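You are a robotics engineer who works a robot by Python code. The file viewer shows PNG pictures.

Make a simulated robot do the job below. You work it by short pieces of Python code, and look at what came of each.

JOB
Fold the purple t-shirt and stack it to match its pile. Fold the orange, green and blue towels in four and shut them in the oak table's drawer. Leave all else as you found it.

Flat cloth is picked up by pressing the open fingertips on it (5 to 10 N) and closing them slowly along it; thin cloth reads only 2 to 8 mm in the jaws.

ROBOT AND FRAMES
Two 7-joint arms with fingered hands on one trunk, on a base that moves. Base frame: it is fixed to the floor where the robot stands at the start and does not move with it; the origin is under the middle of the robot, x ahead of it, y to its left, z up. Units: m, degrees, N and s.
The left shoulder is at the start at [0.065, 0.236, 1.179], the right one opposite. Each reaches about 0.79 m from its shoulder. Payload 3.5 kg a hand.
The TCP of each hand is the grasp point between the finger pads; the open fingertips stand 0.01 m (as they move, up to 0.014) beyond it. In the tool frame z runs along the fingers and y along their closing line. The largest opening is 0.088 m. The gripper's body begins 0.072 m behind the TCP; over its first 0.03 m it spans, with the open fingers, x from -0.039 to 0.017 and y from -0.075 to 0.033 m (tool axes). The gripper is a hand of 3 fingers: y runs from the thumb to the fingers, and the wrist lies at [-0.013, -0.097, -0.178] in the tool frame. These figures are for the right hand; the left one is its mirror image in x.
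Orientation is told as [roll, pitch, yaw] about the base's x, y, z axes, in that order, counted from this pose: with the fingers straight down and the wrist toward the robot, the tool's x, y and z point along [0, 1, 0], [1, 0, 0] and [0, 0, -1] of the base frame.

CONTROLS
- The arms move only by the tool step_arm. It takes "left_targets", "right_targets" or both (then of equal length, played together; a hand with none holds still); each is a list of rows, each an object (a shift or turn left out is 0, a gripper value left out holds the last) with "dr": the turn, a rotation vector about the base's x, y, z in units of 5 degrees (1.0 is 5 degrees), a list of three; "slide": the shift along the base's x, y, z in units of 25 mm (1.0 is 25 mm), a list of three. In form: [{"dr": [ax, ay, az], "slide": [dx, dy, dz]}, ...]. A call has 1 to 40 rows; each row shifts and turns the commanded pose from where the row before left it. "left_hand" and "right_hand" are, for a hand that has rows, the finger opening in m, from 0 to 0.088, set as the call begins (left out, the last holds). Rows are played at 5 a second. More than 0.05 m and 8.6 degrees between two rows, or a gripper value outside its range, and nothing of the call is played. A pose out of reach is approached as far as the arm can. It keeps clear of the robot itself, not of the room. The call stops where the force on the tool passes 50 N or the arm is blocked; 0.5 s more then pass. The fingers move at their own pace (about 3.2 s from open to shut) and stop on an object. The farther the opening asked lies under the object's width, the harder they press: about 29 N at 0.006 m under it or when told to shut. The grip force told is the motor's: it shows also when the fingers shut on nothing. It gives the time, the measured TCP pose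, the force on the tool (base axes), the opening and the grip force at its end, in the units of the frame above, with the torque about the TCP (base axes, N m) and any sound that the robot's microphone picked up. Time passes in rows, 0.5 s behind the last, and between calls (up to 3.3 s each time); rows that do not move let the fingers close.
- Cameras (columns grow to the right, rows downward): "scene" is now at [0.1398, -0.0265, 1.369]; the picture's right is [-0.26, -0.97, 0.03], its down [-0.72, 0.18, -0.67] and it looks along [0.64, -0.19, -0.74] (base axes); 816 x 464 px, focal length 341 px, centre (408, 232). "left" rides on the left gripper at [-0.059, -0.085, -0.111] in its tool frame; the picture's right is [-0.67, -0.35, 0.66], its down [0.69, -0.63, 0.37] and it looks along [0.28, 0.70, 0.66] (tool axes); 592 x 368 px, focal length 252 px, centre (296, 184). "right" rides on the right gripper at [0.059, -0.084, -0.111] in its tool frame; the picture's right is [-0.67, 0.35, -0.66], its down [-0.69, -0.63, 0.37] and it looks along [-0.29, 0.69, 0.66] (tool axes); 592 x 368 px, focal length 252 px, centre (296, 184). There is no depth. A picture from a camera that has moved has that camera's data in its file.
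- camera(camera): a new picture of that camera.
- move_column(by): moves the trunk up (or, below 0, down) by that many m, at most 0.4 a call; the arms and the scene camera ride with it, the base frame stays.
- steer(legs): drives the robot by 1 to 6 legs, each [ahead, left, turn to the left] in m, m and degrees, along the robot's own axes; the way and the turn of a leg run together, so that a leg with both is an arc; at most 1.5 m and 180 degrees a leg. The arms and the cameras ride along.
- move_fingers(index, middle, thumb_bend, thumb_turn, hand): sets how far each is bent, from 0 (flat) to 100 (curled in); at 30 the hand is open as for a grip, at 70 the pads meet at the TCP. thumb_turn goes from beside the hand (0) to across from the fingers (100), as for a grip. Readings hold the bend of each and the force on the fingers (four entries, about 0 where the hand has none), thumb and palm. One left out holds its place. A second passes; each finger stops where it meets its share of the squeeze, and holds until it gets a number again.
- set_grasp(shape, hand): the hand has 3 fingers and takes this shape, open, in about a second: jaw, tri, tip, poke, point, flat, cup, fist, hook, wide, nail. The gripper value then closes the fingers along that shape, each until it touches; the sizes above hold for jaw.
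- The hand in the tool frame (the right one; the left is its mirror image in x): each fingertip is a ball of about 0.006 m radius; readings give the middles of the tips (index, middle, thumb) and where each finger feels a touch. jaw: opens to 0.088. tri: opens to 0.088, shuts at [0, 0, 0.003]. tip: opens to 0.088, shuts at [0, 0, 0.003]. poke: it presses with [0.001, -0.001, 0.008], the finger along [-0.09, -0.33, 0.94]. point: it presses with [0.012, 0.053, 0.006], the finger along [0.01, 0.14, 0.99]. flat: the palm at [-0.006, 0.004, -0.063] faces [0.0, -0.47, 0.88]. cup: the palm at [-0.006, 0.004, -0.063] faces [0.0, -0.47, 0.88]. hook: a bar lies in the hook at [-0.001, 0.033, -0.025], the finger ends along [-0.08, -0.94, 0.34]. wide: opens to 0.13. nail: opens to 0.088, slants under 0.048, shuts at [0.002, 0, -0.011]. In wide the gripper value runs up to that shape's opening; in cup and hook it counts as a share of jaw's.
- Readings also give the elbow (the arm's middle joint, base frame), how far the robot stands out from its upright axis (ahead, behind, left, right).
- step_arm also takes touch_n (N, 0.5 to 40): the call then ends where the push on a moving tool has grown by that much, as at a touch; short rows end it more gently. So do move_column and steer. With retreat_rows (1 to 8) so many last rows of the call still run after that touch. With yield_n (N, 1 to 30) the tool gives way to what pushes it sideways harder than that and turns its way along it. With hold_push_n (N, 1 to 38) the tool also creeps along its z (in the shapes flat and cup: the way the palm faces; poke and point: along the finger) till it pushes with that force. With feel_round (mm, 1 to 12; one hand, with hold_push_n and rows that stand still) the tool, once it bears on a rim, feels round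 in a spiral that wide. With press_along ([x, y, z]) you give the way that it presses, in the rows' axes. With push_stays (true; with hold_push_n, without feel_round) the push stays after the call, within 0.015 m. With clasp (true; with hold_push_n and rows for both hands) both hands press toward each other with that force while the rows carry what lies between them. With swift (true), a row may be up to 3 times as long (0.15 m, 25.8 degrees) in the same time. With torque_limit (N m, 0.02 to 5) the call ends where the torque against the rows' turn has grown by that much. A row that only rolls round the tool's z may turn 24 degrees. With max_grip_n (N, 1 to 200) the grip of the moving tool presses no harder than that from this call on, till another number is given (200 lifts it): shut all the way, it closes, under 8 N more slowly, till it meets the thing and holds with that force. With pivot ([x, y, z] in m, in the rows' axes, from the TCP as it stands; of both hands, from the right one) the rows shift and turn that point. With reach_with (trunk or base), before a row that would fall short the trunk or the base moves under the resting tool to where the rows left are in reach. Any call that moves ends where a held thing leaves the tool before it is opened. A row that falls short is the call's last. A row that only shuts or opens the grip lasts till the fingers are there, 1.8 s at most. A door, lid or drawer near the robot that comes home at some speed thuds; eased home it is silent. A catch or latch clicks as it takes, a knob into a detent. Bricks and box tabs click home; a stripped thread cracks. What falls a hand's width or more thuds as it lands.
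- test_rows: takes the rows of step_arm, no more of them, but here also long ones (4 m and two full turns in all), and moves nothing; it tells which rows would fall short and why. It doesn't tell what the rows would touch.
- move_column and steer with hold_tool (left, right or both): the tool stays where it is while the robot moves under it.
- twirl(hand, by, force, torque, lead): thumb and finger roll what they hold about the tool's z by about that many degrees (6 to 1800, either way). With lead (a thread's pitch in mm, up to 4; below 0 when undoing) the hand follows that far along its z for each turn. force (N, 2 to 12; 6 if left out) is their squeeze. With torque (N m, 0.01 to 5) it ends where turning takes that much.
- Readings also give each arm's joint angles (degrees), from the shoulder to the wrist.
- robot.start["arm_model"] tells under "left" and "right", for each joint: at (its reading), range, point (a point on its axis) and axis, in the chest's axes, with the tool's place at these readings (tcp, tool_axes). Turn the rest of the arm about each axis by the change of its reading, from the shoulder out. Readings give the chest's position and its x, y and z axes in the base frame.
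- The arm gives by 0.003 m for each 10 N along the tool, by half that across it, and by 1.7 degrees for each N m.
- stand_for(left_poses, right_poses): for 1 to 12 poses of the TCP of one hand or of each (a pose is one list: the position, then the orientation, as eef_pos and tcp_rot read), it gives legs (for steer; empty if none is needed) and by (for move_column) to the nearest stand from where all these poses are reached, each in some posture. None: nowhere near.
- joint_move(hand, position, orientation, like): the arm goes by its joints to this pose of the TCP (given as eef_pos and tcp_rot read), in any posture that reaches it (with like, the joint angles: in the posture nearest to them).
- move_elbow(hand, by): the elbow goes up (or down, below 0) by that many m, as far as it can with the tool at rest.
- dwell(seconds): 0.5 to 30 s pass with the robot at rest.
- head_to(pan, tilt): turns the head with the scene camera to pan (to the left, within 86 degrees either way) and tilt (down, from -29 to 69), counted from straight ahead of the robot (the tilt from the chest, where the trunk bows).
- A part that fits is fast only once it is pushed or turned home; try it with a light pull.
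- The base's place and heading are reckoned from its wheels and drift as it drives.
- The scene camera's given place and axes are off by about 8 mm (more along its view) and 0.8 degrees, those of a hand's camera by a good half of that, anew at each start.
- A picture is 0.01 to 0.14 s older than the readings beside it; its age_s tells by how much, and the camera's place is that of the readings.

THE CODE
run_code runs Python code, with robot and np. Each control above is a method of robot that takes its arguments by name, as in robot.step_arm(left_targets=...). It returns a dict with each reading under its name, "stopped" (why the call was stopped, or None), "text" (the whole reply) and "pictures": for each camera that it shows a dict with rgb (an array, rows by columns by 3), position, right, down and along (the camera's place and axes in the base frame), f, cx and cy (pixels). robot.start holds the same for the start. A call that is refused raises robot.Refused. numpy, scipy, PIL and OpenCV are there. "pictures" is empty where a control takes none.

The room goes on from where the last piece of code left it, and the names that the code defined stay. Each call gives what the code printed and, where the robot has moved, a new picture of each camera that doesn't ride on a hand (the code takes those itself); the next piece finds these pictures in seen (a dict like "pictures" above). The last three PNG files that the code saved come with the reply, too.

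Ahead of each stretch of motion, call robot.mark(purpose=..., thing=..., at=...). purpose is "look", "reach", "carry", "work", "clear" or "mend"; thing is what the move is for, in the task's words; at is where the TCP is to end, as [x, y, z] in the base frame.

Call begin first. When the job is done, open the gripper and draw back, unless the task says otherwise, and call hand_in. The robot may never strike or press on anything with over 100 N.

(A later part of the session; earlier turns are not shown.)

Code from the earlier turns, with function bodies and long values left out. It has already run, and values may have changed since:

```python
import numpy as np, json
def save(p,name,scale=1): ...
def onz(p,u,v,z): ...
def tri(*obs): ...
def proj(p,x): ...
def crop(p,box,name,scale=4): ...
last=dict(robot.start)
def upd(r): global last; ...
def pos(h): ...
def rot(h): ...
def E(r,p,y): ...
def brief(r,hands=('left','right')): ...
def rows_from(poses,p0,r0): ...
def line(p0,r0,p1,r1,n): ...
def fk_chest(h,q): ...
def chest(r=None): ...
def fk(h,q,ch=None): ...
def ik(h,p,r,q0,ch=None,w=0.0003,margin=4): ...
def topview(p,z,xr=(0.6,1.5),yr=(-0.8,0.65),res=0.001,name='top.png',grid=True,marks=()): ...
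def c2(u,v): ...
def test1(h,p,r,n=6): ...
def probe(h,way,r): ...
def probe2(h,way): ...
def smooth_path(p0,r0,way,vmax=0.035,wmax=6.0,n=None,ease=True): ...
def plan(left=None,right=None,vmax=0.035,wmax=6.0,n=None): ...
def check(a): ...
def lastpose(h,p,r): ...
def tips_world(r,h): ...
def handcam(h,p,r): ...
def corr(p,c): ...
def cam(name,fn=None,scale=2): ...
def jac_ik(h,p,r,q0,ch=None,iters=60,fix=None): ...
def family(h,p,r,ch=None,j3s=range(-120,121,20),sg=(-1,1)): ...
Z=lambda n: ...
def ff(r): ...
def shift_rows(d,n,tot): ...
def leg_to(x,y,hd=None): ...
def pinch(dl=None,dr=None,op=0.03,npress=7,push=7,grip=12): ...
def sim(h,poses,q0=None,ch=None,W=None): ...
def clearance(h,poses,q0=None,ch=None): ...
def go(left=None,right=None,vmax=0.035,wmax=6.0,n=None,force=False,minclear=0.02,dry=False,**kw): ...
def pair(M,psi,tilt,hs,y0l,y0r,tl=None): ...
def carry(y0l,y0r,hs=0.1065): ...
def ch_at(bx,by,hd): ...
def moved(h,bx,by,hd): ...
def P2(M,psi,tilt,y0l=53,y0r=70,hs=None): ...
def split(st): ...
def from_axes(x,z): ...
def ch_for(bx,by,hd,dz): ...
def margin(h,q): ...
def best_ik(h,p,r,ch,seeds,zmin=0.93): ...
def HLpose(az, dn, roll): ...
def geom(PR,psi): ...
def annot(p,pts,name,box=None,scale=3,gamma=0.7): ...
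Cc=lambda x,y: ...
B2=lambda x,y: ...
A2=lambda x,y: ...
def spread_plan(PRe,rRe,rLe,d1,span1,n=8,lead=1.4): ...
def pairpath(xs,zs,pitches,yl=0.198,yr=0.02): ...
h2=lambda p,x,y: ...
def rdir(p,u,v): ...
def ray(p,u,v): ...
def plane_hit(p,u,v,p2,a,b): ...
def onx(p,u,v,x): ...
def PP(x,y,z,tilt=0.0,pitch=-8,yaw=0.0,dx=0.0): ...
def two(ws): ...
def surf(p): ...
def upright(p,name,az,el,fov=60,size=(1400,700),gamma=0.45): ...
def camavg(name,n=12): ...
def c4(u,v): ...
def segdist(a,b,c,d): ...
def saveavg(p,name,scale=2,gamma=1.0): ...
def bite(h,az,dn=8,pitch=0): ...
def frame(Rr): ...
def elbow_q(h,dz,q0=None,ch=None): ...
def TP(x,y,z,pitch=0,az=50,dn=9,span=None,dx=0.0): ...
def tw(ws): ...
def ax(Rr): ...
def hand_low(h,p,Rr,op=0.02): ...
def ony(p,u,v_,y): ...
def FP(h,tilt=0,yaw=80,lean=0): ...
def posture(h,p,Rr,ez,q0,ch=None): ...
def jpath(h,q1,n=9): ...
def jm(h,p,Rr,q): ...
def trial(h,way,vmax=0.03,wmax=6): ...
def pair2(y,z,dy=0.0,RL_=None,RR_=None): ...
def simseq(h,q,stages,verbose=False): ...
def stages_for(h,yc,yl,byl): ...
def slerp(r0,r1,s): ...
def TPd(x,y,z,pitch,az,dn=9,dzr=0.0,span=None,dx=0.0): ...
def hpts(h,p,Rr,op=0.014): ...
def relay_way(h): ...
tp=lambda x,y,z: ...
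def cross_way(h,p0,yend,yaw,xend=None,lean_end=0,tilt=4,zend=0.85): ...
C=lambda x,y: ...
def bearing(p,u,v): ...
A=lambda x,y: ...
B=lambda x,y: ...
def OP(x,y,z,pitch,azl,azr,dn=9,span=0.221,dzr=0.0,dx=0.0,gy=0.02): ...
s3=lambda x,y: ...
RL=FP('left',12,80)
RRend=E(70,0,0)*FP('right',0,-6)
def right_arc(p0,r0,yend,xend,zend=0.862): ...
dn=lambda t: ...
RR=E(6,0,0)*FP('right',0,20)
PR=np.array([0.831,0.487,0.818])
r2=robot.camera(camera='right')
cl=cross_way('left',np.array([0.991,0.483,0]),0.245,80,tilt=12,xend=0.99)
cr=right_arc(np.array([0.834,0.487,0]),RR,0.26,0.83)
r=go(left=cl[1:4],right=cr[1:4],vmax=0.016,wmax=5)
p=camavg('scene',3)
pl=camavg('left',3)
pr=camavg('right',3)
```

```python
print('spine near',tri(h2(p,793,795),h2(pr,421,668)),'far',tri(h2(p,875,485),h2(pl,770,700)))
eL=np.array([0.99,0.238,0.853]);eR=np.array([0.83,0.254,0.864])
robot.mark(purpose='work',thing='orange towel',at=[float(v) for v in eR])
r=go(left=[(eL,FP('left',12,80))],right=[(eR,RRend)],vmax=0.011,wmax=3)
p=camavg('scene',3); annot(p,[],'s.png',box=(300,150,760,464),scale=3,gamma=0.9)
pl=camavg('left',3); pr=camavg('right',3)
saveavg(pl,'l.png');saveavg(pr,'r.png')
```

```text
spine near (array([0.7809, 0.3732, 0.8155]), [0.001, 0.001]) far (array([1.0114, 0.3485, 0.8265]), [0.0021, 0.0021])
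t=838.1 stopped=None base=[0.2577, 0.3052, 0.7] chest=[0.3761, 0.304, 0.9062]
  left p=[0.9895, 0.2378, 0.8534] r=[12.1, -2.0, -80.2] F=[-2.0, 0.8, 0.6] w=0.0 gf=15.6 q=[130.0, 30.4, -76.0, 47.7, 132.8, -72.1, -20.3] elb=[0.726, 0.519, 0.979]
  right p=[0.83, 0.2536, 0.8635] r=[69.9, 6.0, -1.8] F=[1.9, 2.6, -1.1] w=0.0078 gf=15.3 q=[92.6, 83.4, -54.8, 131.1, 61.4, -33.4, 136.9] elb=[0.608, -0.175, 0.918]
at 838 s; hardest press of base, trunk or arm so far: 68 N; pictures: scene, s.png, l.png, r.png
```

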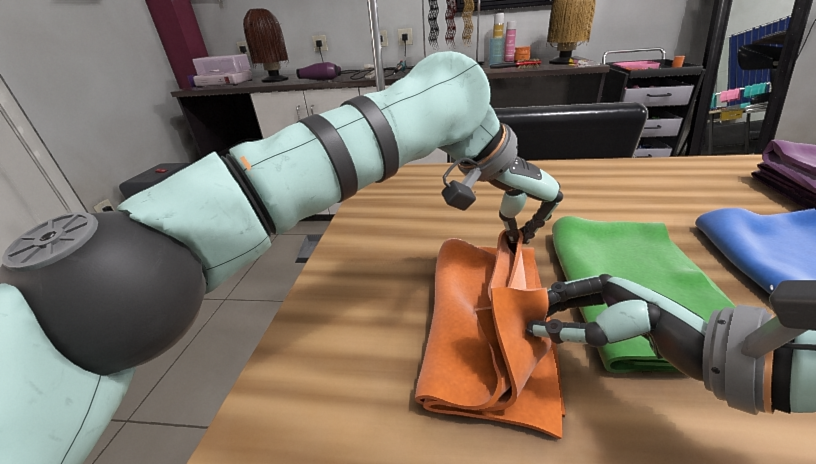

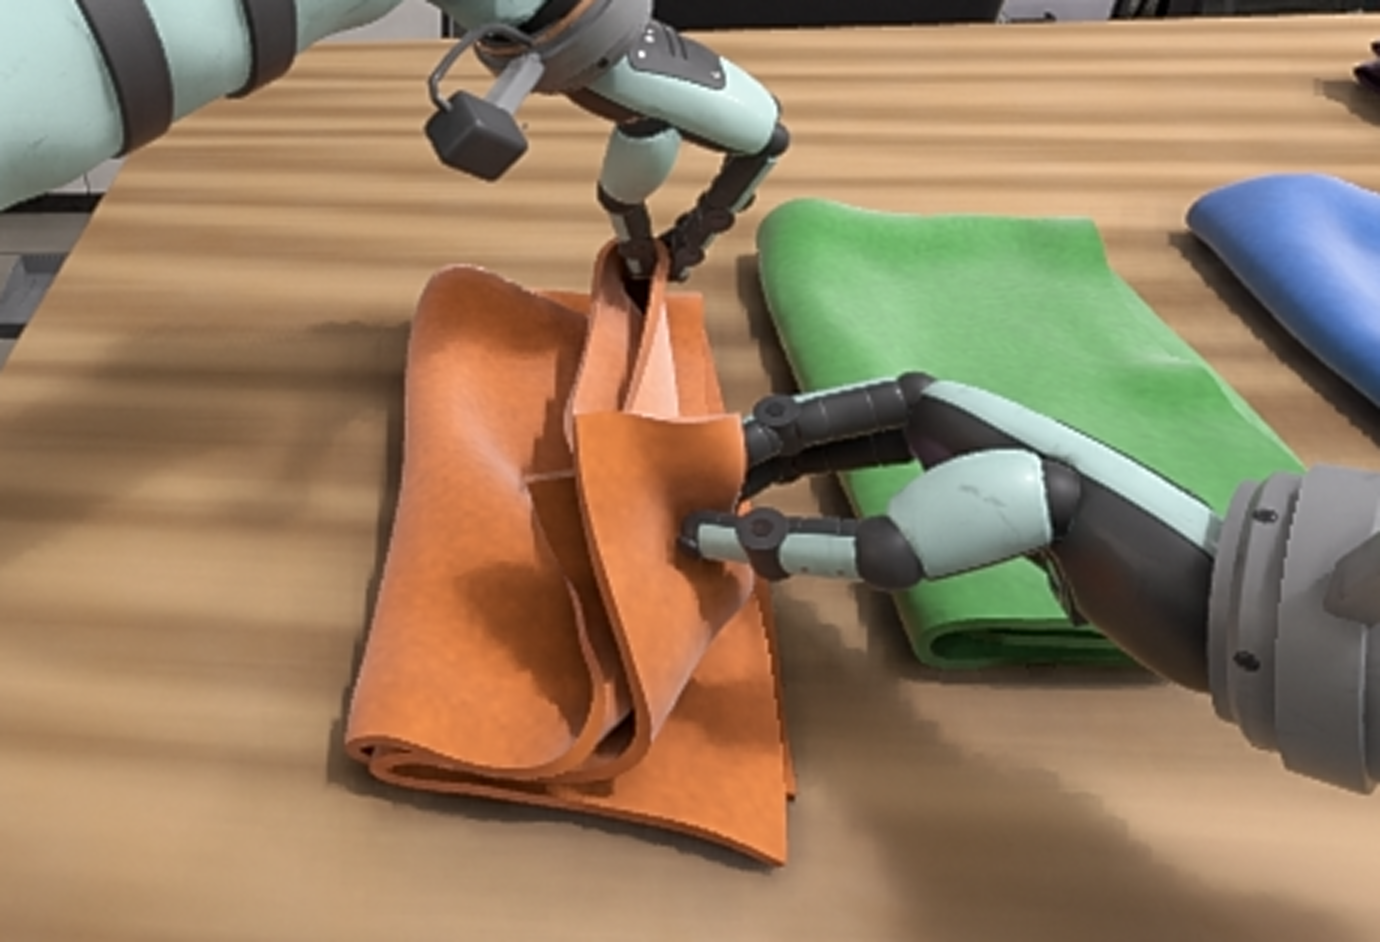

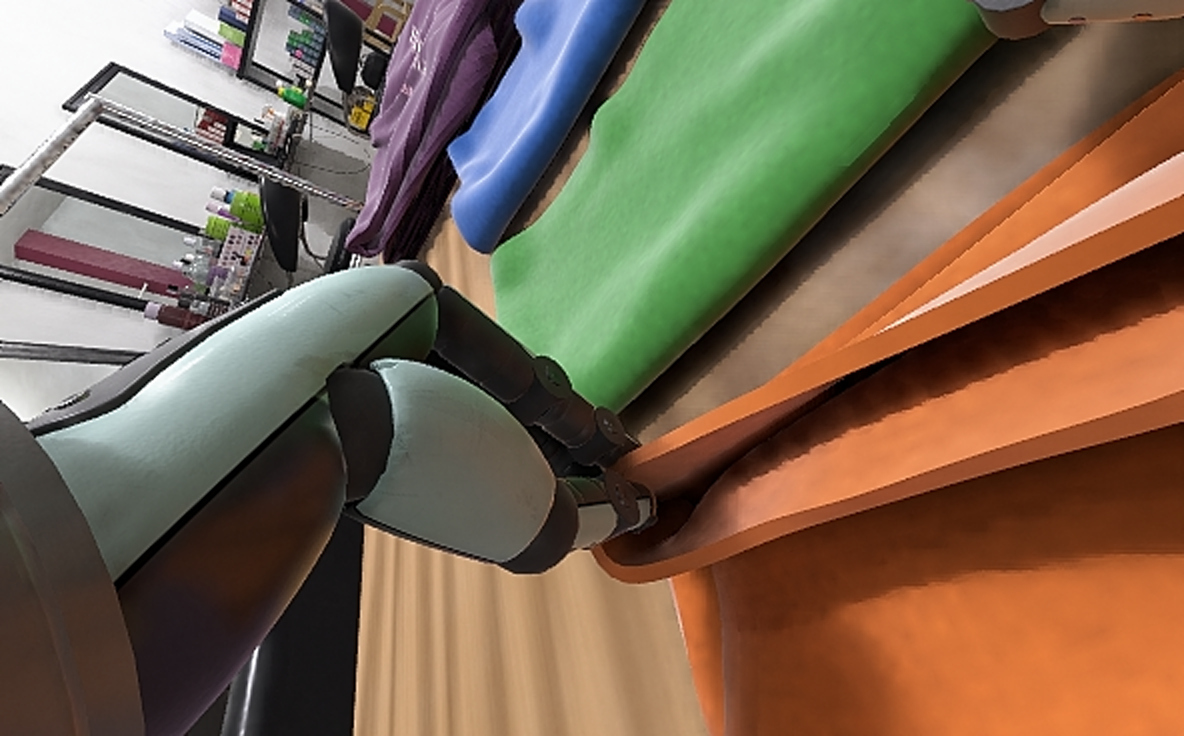

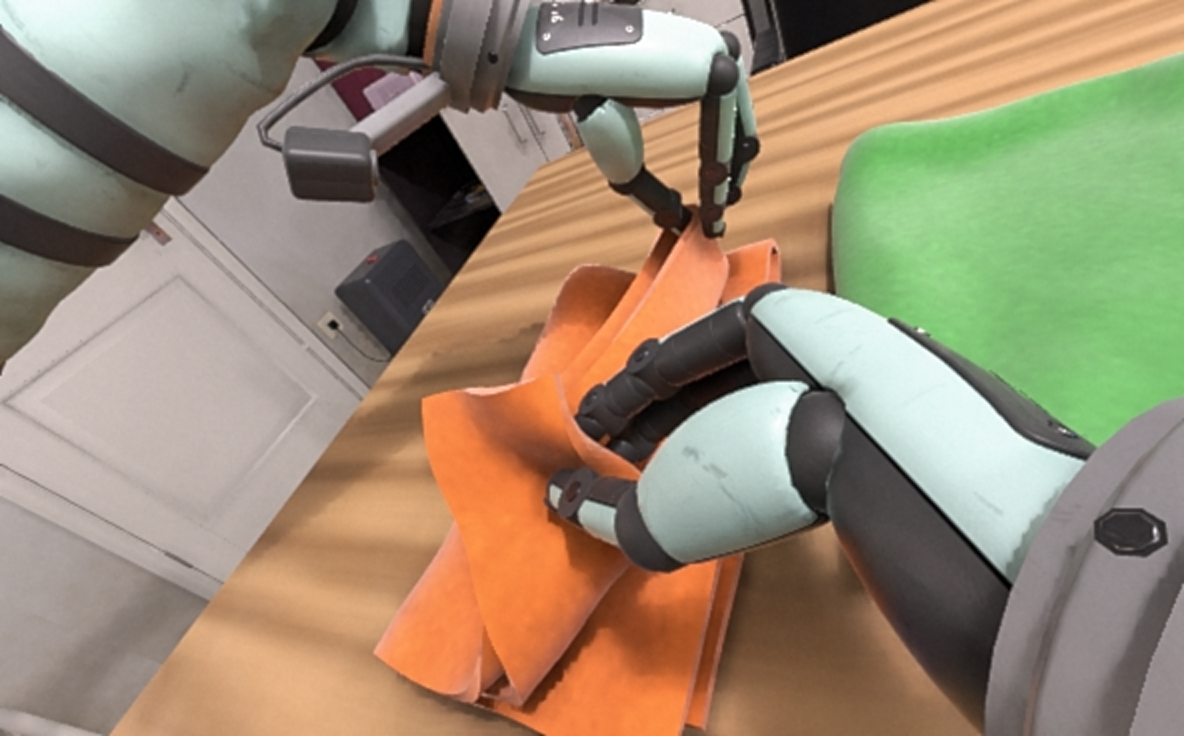

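```python
s3=lambda x,y:(p,300+x/3,150+y/3)
print('tip',tri(s3(578,415),h2(pr,423,397)))
print('ridge',tri(s3(740,417),h2(pr,558,372)))
print('bend',tri(s3(648,745),h2(pr,523,703)))
print('spine',tri(s3(348,742),h2(pr,376,654)))
print('far spine',tri(s3(440,272),h2(pr,575,268)))
print('far R',tri(s3(700,296),h2(pr,776,240)))
print('near R low',tri(s3(796,797),h2(pr,706,728)))
print('hem on x',[onx(*s3(u,v),0.785).round(3) for u,v in ((348,742),(420,755),(520,778),(600,772),(648,745))])
print(tips_world(r,'right').round(3),tips_world(r,'left').round(3))
```

```text
tip (array([0.8325, 0.2911, 0.9   ]), [0.0002, 0.0002])
ridge (array([0.8382, 0.2461, 0.8965]), [0.0003, 0.0003])
bend (array([0.7764, 0.2722, 0.8319]), [0.0016, 0.0016])
spine (array([0.7803, 0.355 , 0.8183]), [0.0, 0.0])
far spine (array([1.0093, 0.3369, 0.8332]), [0.0014, 0.0014])
far R (array([1.0208, 0.2165, 0.8125]), [0.0002, 0.0002])
near R low (array([0.7849, 0.2287, 0.8025]), [0.0001, 0.0001])
hem on x [array([0.785, 0.356, 0.811]), array([0.785, 0.335, 0.807]), array([0.785, 0.305, 0.8  ]), array([0.785, 0.283, 0.807]), array([0.785, 0.271, 0.821])]
[[0.839 0.259 0.868]
 [0.838 0.254 0.853]
 [0.823 0.256 0.866]] [[0.984 0.237 0.85 ]
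 [0.999 0.241 0.851]
 [0.987 0.25  0.85 ]]
at 838 s; hardest press of base, trunk or arm so far: 68 N; pictures: none, as the robot has not moved
```

```python
RL=FP('left',12,80)
R60=E(58,0,0)*FP('right',0,-2)
wl=[(np.array([0.99,y,z]),RL) for y,z in ((0.28,0.888),(0.345,0.915),(0.395,0.915))]
wr=[(np.array([0.83,y,z]),Rr) for y,z,Rr in ((0.29,0.89,RRend),(0.345,0.905,slerp(RRend,R60,0.6)),(0.395,0.893,R60))]
wl2=[(np.array([0.99,y,z]),RL) for y,z in ((0.35,0.908),(0.305,0.88),(0.262,0.85))]
wr2=[(np.array([0.83,y,z]),Rr) for y,z,Rr in ((0.355,0.895,slerp(RRend,R60,0.6)),(0.318,0.882,RRend),(0.287,0.862,RRend))]
go(left=wl+wl2,right=wr+wr2,vmax=0.016,wmax=4,dry=True)
```

```text
clear left 0.109 (24, np.float64(0.0)) end q [128.  34. -76.  51. 133. -72. -21.] elbow [0.732 0.541 0.973] maxerr 0.0003
clear right 0.038 (22, np.float64(0.0)) end q [ 94.  76. -55. 130.  56. -41. 144.] elbow [ 0.64  -0.152  0.9  ] maxerr 0.0002
rows 25 ok True
at 838 s; hardest press of base, trunk or arm so far: 68 N; pictures: scene
```

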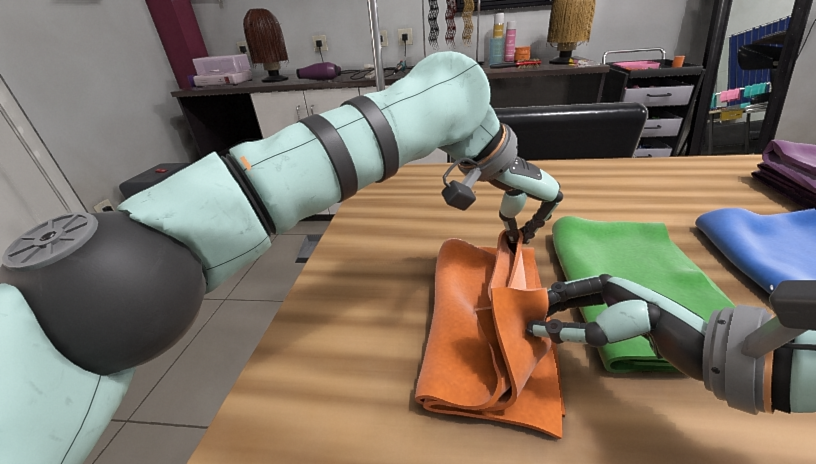

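```python
robot.mark(purpose='mend',thing='orange towel',at=[float(v) for v in wr[-1][0]])
r=go(left=wl,right=wr,vmax=0.016,wmax=4)
p=camavg('scene',3); annot(p,[],'s.png',box=(250,120,710,464),scale=3,gamma=0.9)
pl=camavg('left',3); pr=camavg('right',3)
saveavg(pl,'l.png');saveavg(pr,'r.png')
```

```text
t=841.9 stopped=None base=[0.2577, 0.3052, 0.7] chest=[0.3764, 0.305, 0.9058]
  left p=[0.9901, 0.3972, 0.915] r=[11.5, -2.1, -80.2] F=[-3.2, -2.5, -1.8] w=0.0 gf=14.7 q=[129.2, 51.7, -70.5, 56.6, 142.7, -87.0, -22.8] elb=[0.706, 0.628, 0.998]
  right p=[0.8299, 0.3954, 0.8933] r=[58.1, 1.6, -1.2] F=[3.6, 1.9, 0.6] w=0.0078 gf=15.0 q=[115.2, 54.5, -63.1, 120.1, 67.5, -64.8, 147.2] elb=[0.712, -0.044, 0.94]
at 842 s; hardest press of base, trunk or arm so far: 68 N; pictures: scene, s.png, l.png, r.png
```

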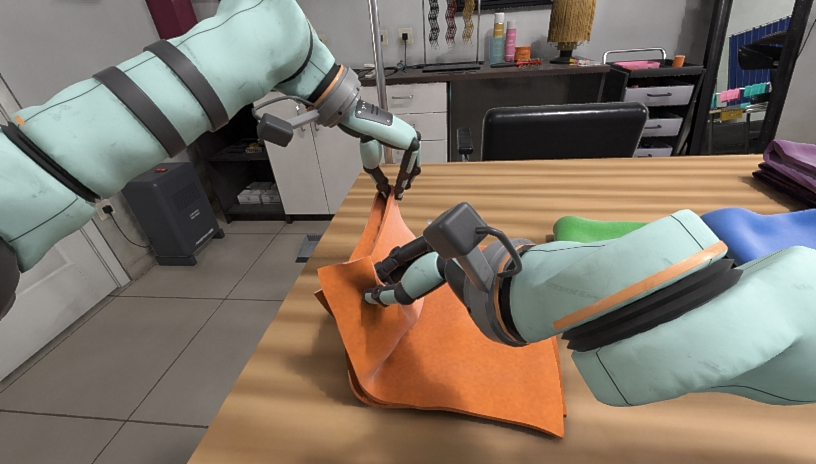

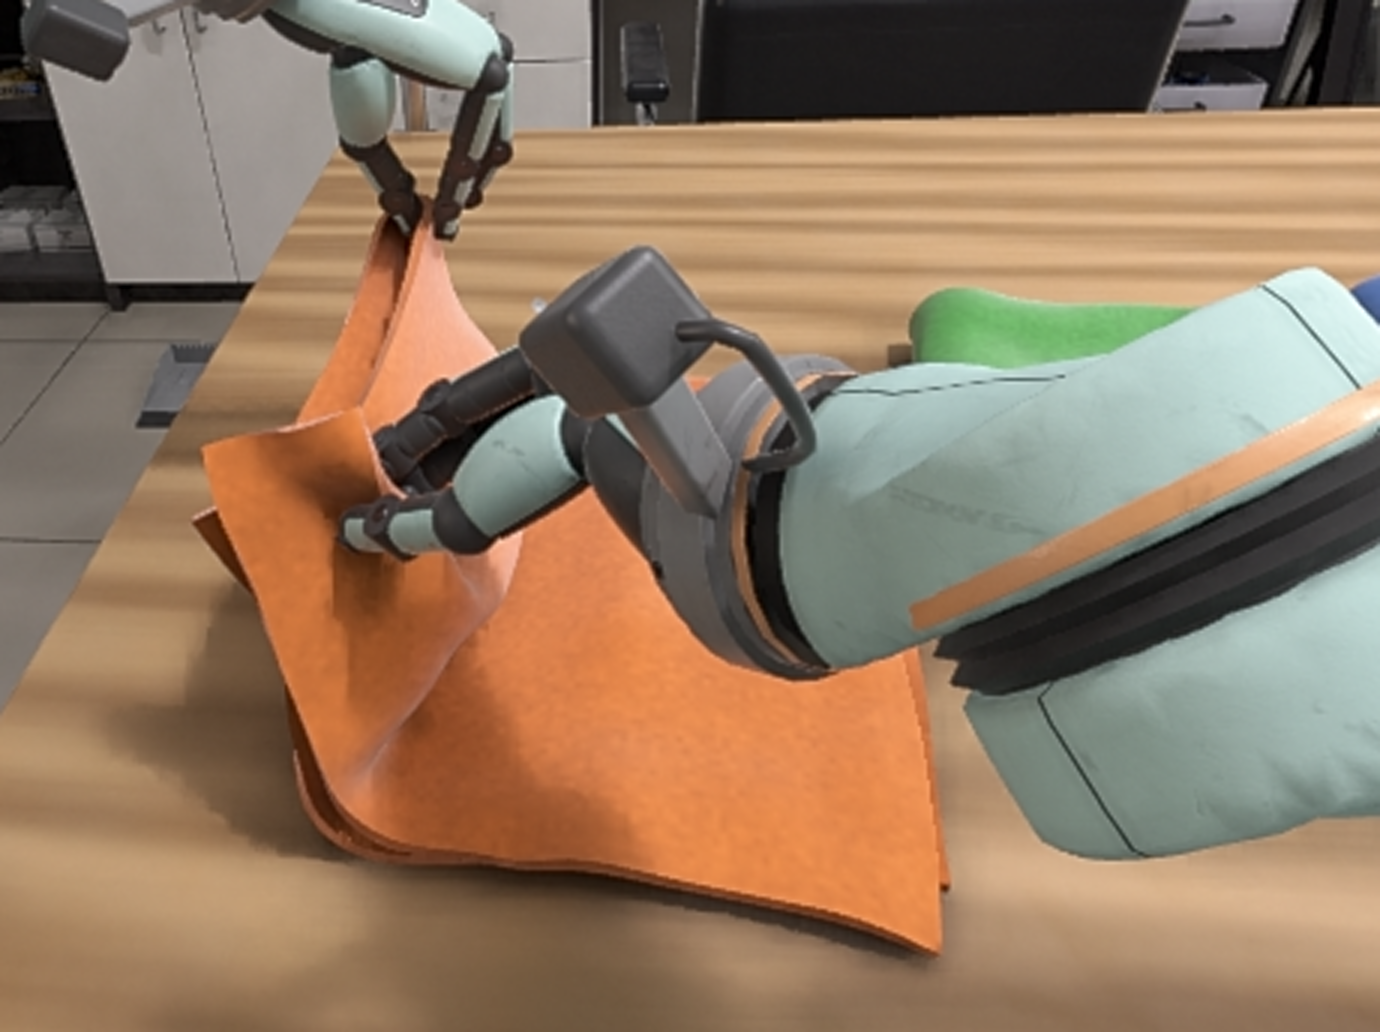

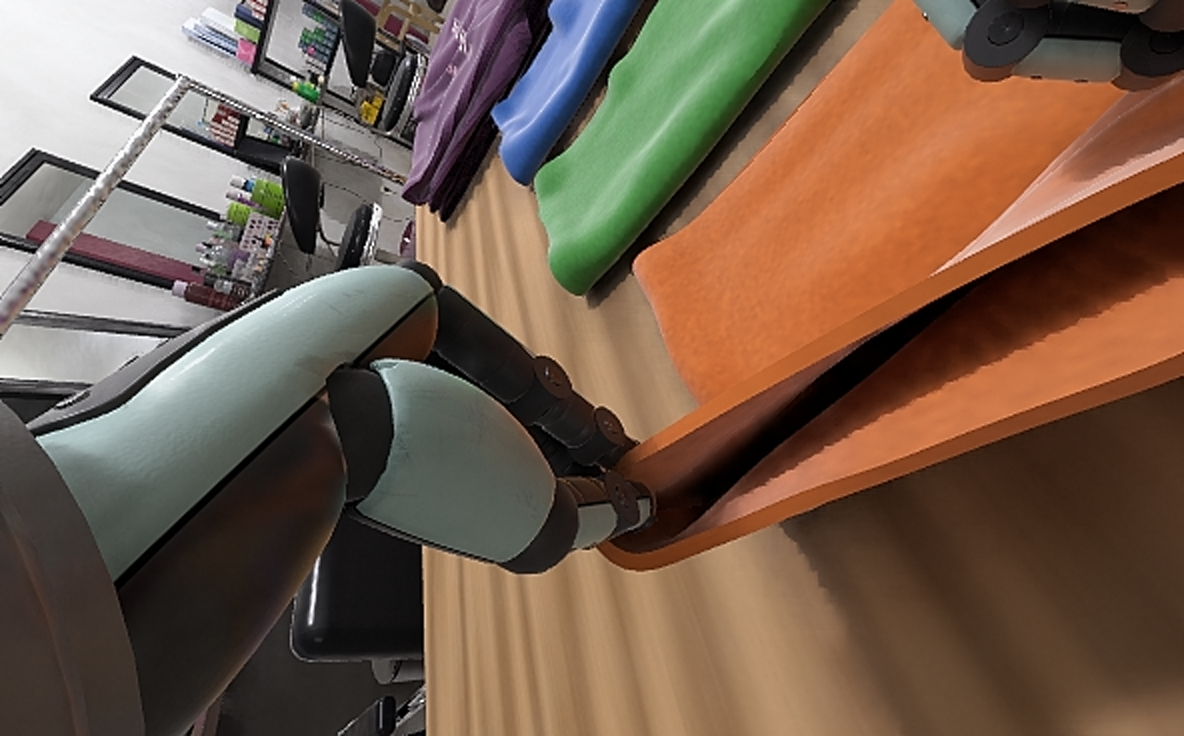

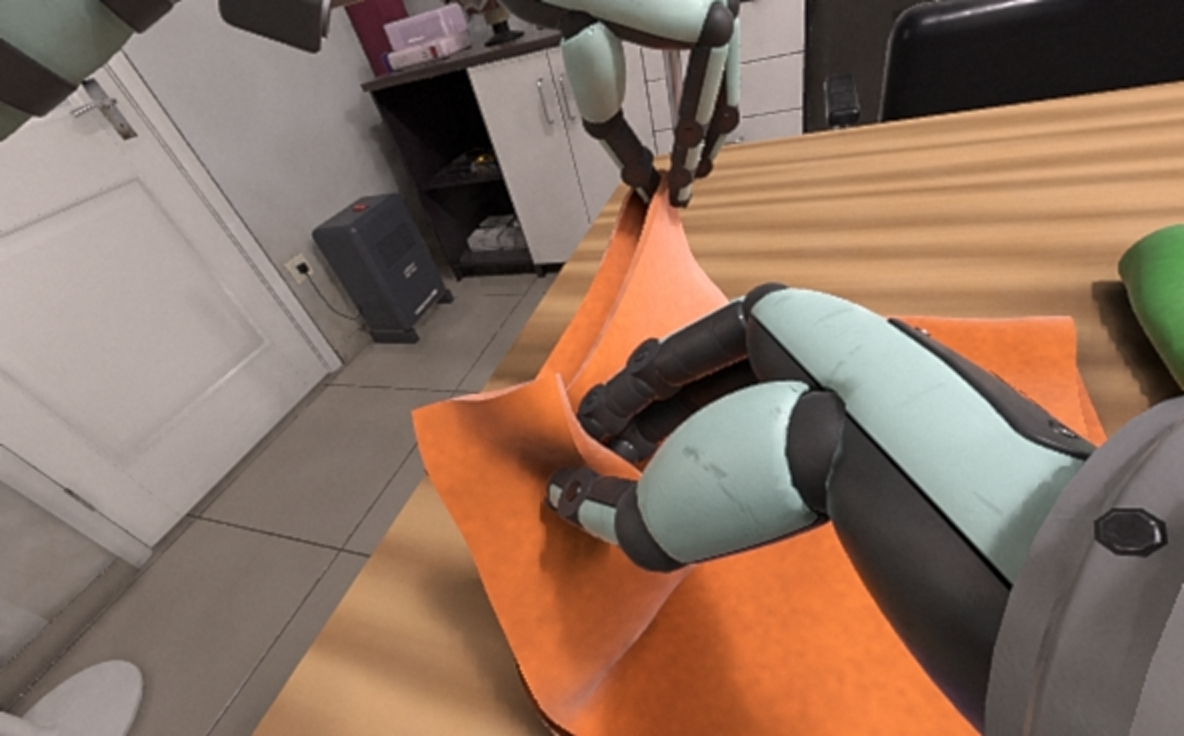

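```python
R72=E(72,0,0)*FP('right',0,-4)
wl2=[(np.array([0.99,y,z]),RL) for y,z in ((0.35,0.905),(0.305,0.878),(0.26,0.848))]
wr2=[(np.array([x,y,z]),Rr) for x,y,z,Rr in ((0.83,0.355,0.892,slerp(RRend,R60,0.6)),(0.829,0.317,0.878,RRend),(0.827,0.283,0.858,R72))]
robot.mark(purpose='work',thing='orange towel',at=[float(v) for v in wr2[-1][0]])
r=go(left=wl2,right=wr2,vmax=0.014,wmax=4)
p=camavg('scene',3); annot(p,[],'s.png',box=(300,150,760,464),scale=3,gamma=0.9)
pl=camavg('left',3); pr=camavg('right',3)
saveavg(pl,'l.png');saveavg(pr,'r.png')
```

```text
t=845.1 stopped=None base=[0.2577, 0.3052, 0.7] chest=[0.3769, 0.304, 0.9044]
  left p=[0.9903, 0.2589, 0.848] r=[11.9, -2.0, -80.2] F=[-4.2, 0.5, 1.5] w=0.0 gf=15.7 q=[128.4, 34.3, -74.7, 52.2, 131.7, -72.4, -19.8] elb=[0.728, 0.541, 0.973]
  right p=[0.8276, 0.2822, 0.8579] r=[72.0, 4.0, -1.1] F=[3.5, 2.4, -0.8] w=0.0078 gf=15.5 q=[90.6, 76.7, -53.2, 131.6, 51.5, -37.5, 144.7] elb=[0.631, -0.159, 0.892]
at 845 s; hardest press of base, trunk or arm so far: 68 N; pictures: scene, s.png, l.png, r.png
```

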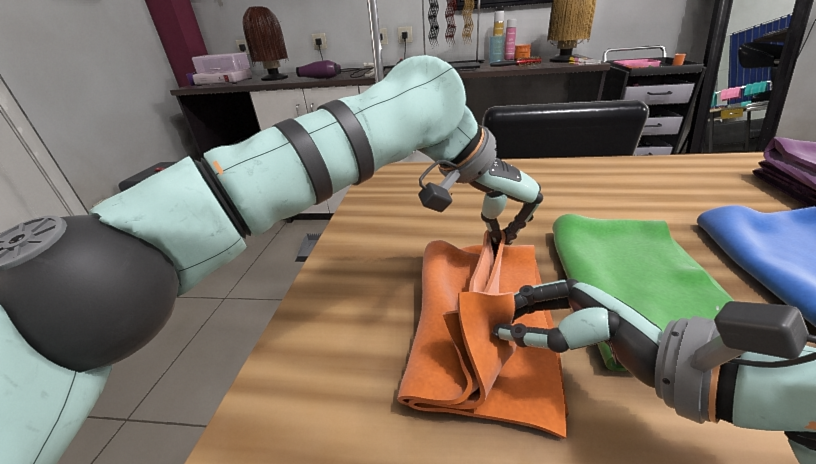

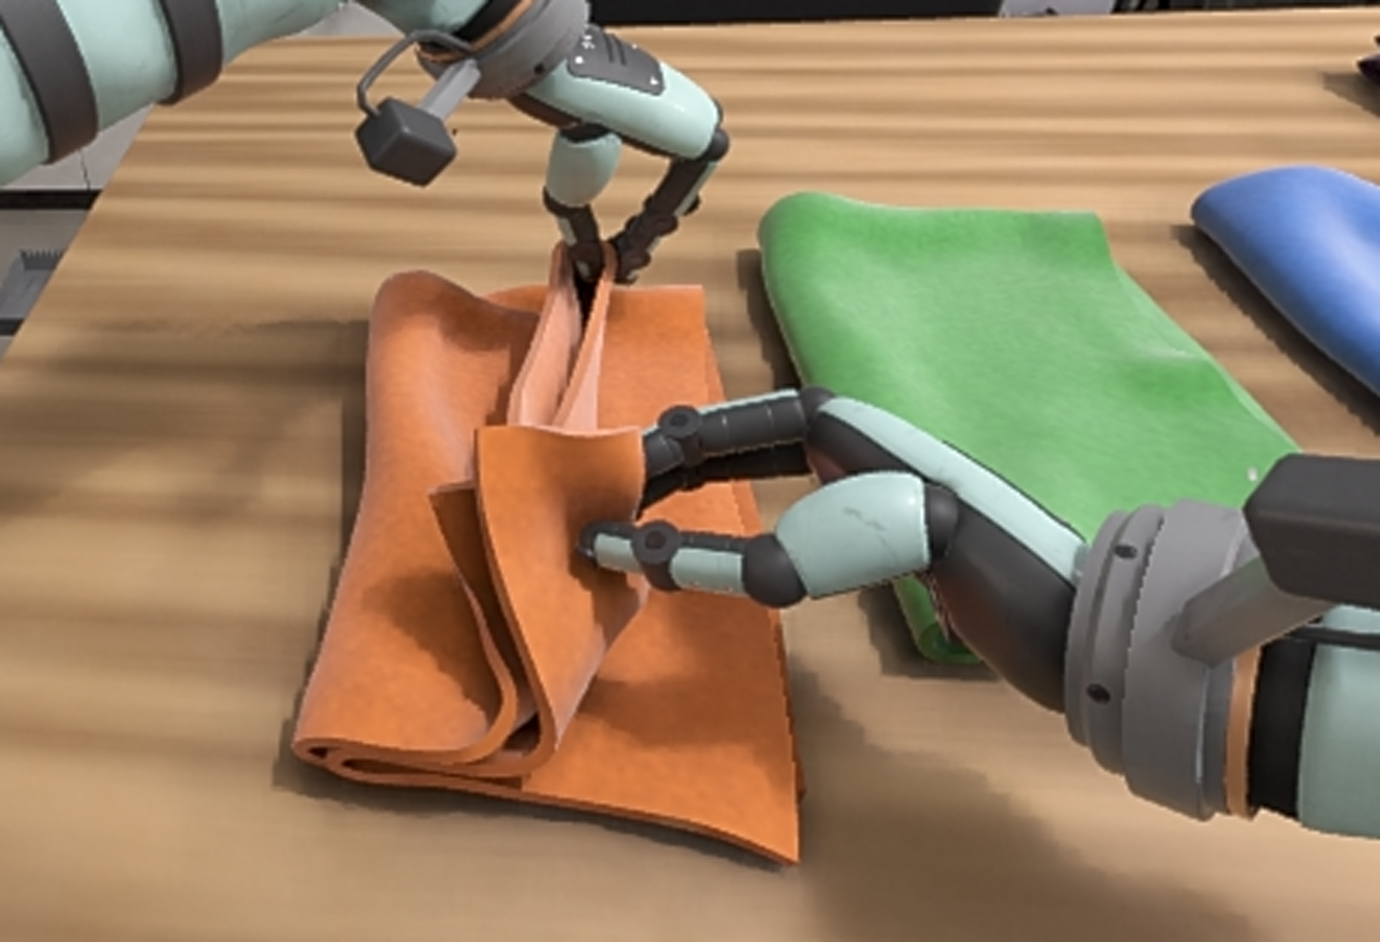

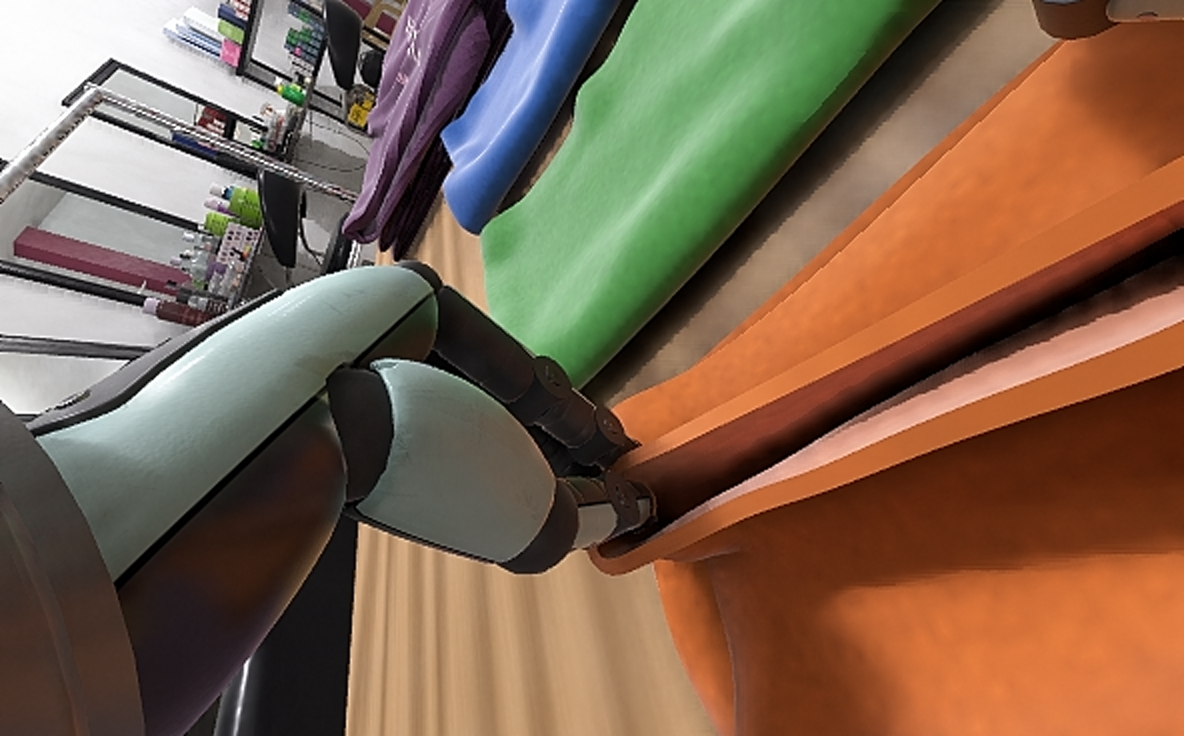

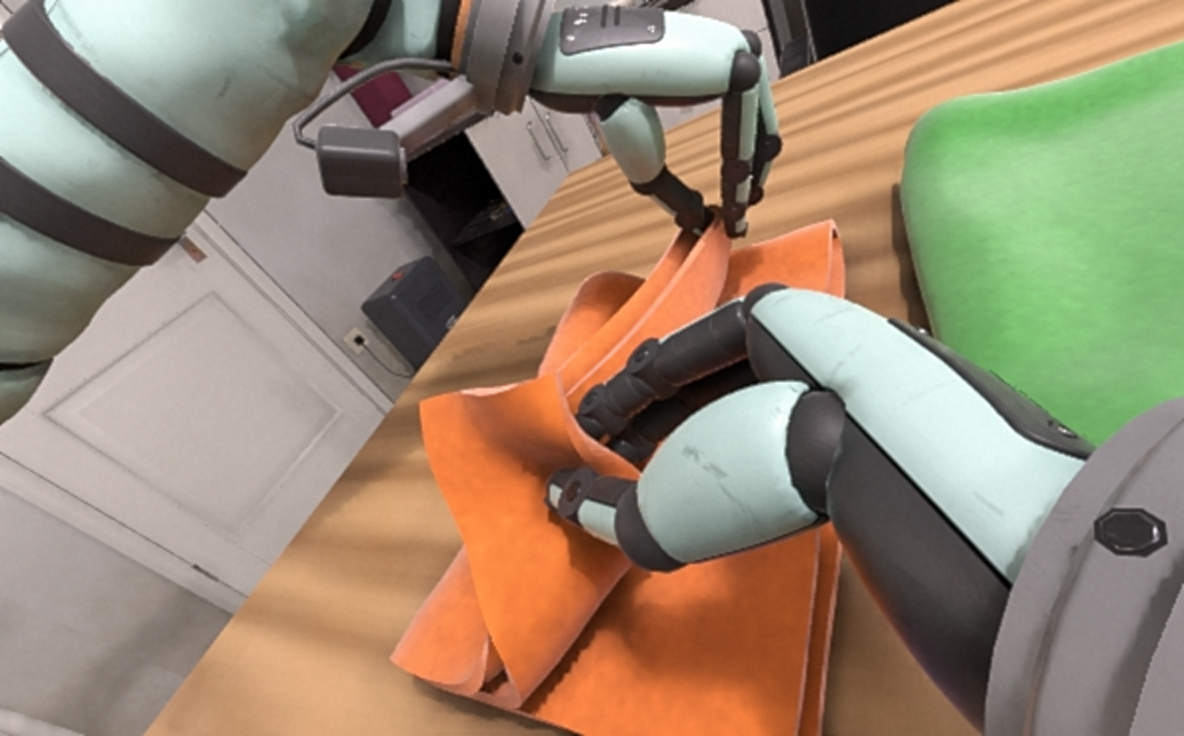

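```python
RL6=FP('left',6,84)
w=[(np.array([0.99,0.238,0.842]),RL),(np.array([0.987,0.222,0.872]),RL),(np.array([0.935,0.31,0.92]),RL),(np.array([0.86,0.385,0.90]),RL6),(np.array([0.825,0.395,0.856]),RL6)]
first=rows_from(smooth_path(pos('left'),rot('left'),w[:1],0.005,3,5),pos('left'),rot('left'))
rest=rows_from(smooth_path(*w[0],w[1:],0.022,5),*w[0])
print(len(first+rest),robot.test_rows(left_targets=first+rest)['text'][:300])
print(simseq('left',np.array(last['left_joint angles']),[(None,pos('left'),rot('left'),w),(None,*w[-1],[(np.array([0.82,0.26,0.85]),RL6)])]))
```

```text
23 every row is in reach
left fingertips at the last pose, as now bent (base frame): [[0.819, 0.396, 0.853], [0.834, 0.398, 0.854], [0.824, 0.408, 0.852]]
[(np.float64(0.103), 20, np.float64(0.0002), array([124.,  74., -72., 107., 137., -71.,  -6.]), array([0.655, 0.731, 0.988])), (np.float64(0.151), 28, np.float64(0.0002), array([131.,  52., -77.,  99., 126., -65.,   8.]), array([0.71 , 0.628, 1.   ]))]
at 845 s; hardest press of base, trunk or arm so far: 68 N; pictures: scene
```

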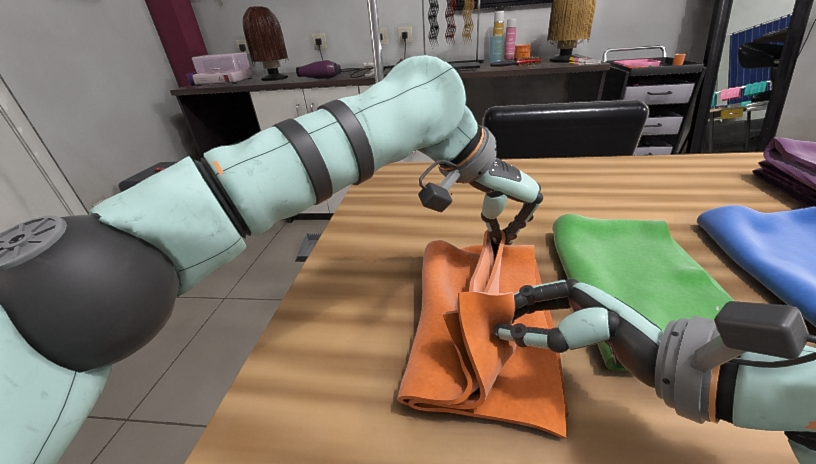

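```python
robot.mark(purpose='reach',thing='orange towel',at=[float(v) for v in w[-1][0]])
r=upd(robot.step_arm(left_targets=first+rest,left_hand=0.026));brief(r)
p=camavg('scene',3); annot(p,[],'s.png',box=(300,150,760,464),scale=3,gamma=0.9)
pl=camavg('left',3); pr=camavg('right',3)
saveavg(pl,'l.png');saveavg(pr,'r.png')
```

```text
t=850.1 stopped=None base=[0.2577, 0.3052, 0.7] chest=[0.3757, 0.3049, 0.906]
  left p=[0.8244, 0.3957, 0.8555] r=[6.3, -1.0, -84.0] F=[-1.3, 0.9, 1.1] w=0.0274 gf=0.1 q=[124.2, 74.4, -72.7, 107.8, 137.1, -70.2, -6.1] elb=[0.647, 0.733, 0.992]
  right p=[0.8268, 0.2832, 0.8579] r=[72.0, 3.6, -1.1] F=[2.1, 2.4, 0.2] w=0.0074 gf=14.7 q=[89.8, 76.4, -53.0, 131.5, 50.4, -37.3, 144.8] elb=[0.63, -0.159, 0.891]
at 850 s; hardest press of base, trunk or arm so far: 68 N; pictures: scene, s.png, l.png, r.png
```

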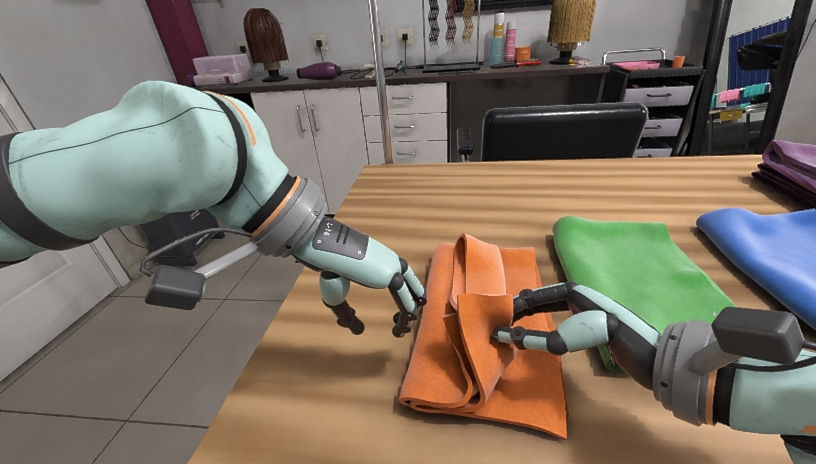

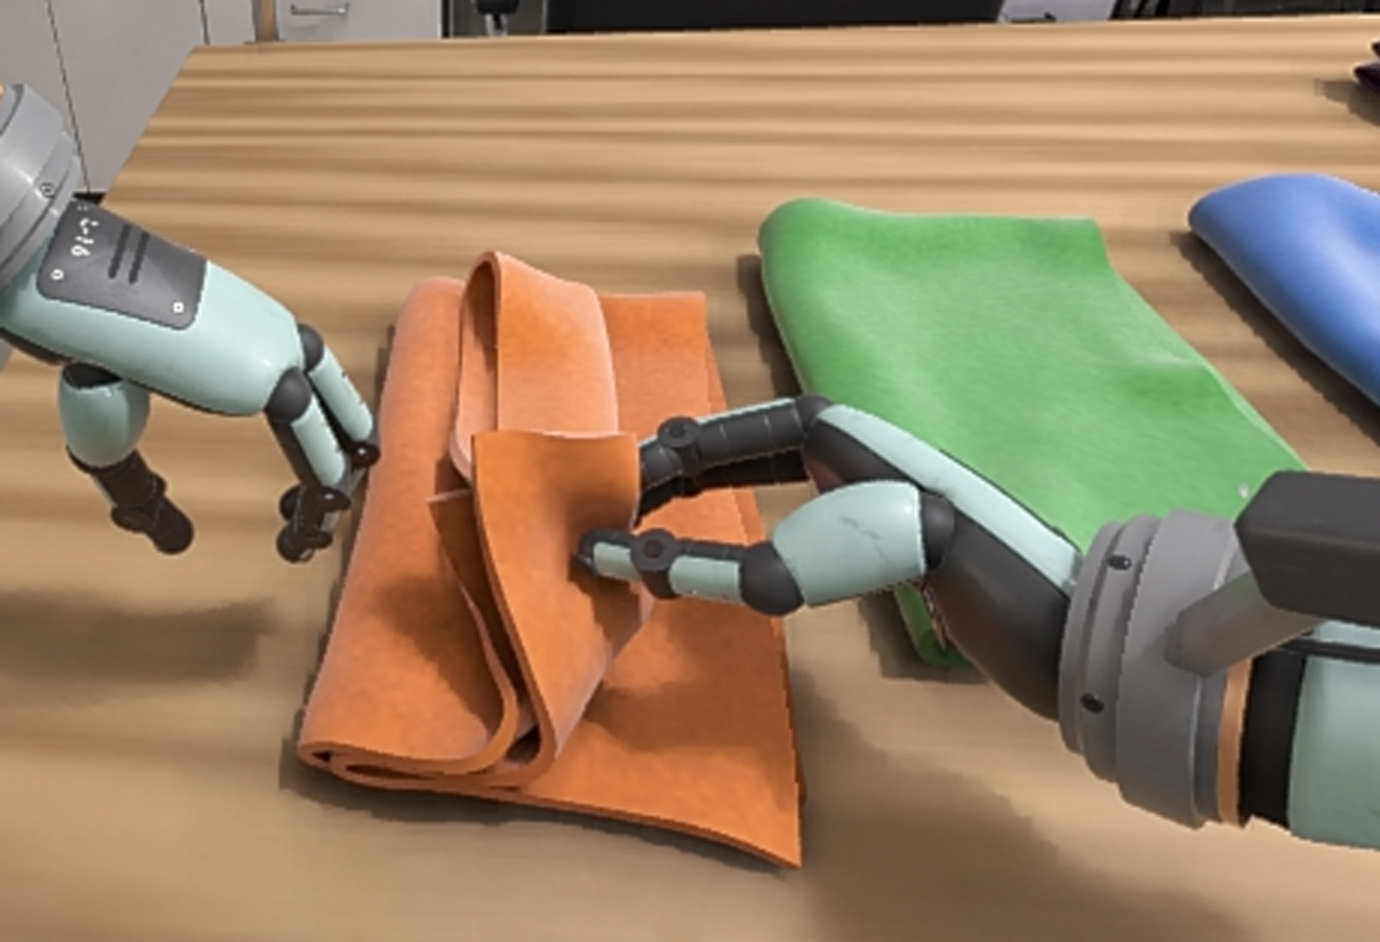

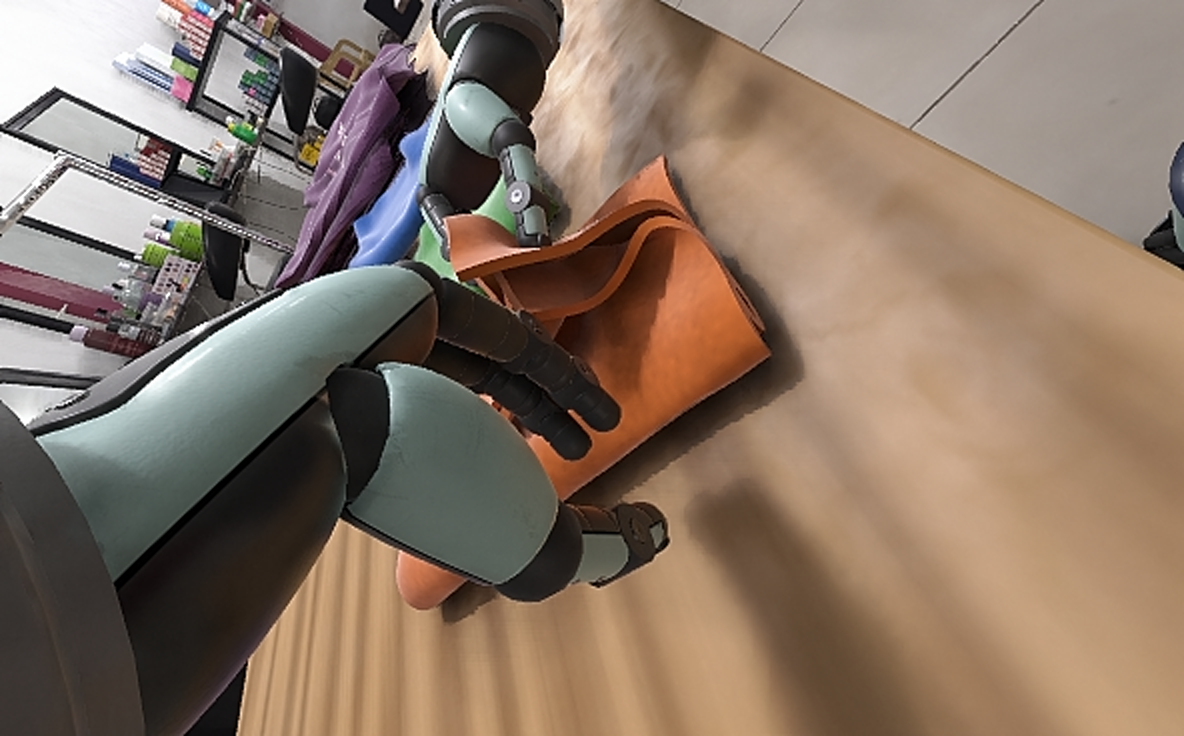

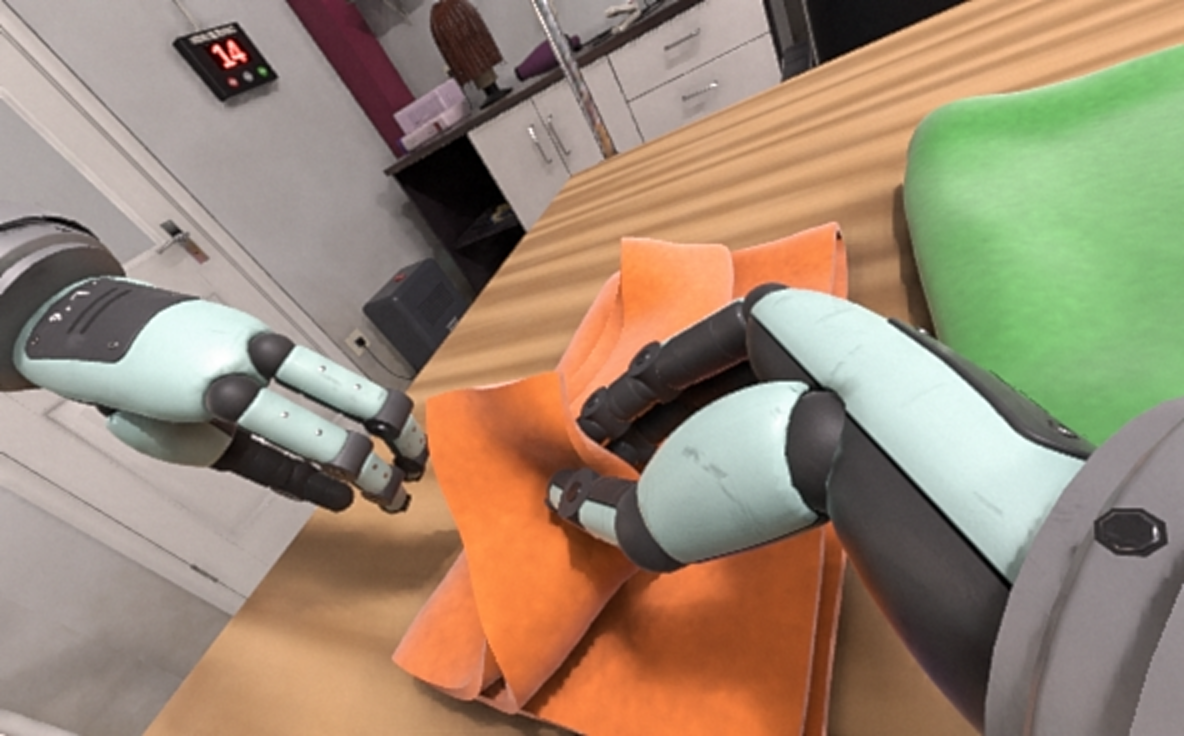

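```python
s3=lambda x,y:(p,300+x/3,150+y/3)
print('far tip',tri(s3(495,255),h2(pr,622,239)))
print('far bend',tri(s3(592,288),h2(pr,724,246)))
print('inner tip',tri(s3(474,435),h2(pr,427,398),h2(pl,460,278)))
print('outer tip',tri(s3(430,500),h2(pl,530,318)))
print('outer bend',tri(s3(510,710),h2(pl,645,222)))
print('spine near',tri(s3(298,745),h2(pl,771,353),h2(pr,393,658)))
for x in (0.86,0.9,0.94): print(x,onx(*s3(455,440),x).round(3),onx(*s3(498,425),x).round(3),onx(*s3(617,425),x).round(3))
print(tips_world(r,'left').round(3))
```

```text
far tip (array([0.9764, 0.3134, 0.8615]), [0.0002, 0.0002])
far bend (array([0.9948, 0.2703, 0.8326]), [0.0008, 0.0008])
inner tip (array([0.83  , 0.3215, 0.8929]), [0.0007, 0.0007, 0.0006])
outer tip (array([0.8267, 0.3337, 0.8683]), [0.0006, 0.0006])
outer bend (array([0.78  , 0.3101, 0.8403]), [0.0007, 0.0007])
spine near (array([0.7782, 0.3727, 0.8152]), [0.0023, 0.0019, 0.0011])
0.86 [0.86  0.327 0.863] [0.86  0.313 0.87 ] [0.86  0.276 0.872]
0.9 [0.9   0.328 0.827] [0.9   0.312 0.835] [0.9   0.269 0.837]
0.94 [0.94  0.329 0.79 ] [0.94  0.311 0.8  ] [0.94  0.262 0.802]
[[0.822 0.377 0.852]
 [0.836 0.378 0.853]
 [0.823 0.415 0.854]]
at 850 s; hardest press of base, trunk or arm so far: 68 N; pictures: none, as the robot has not moved
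```

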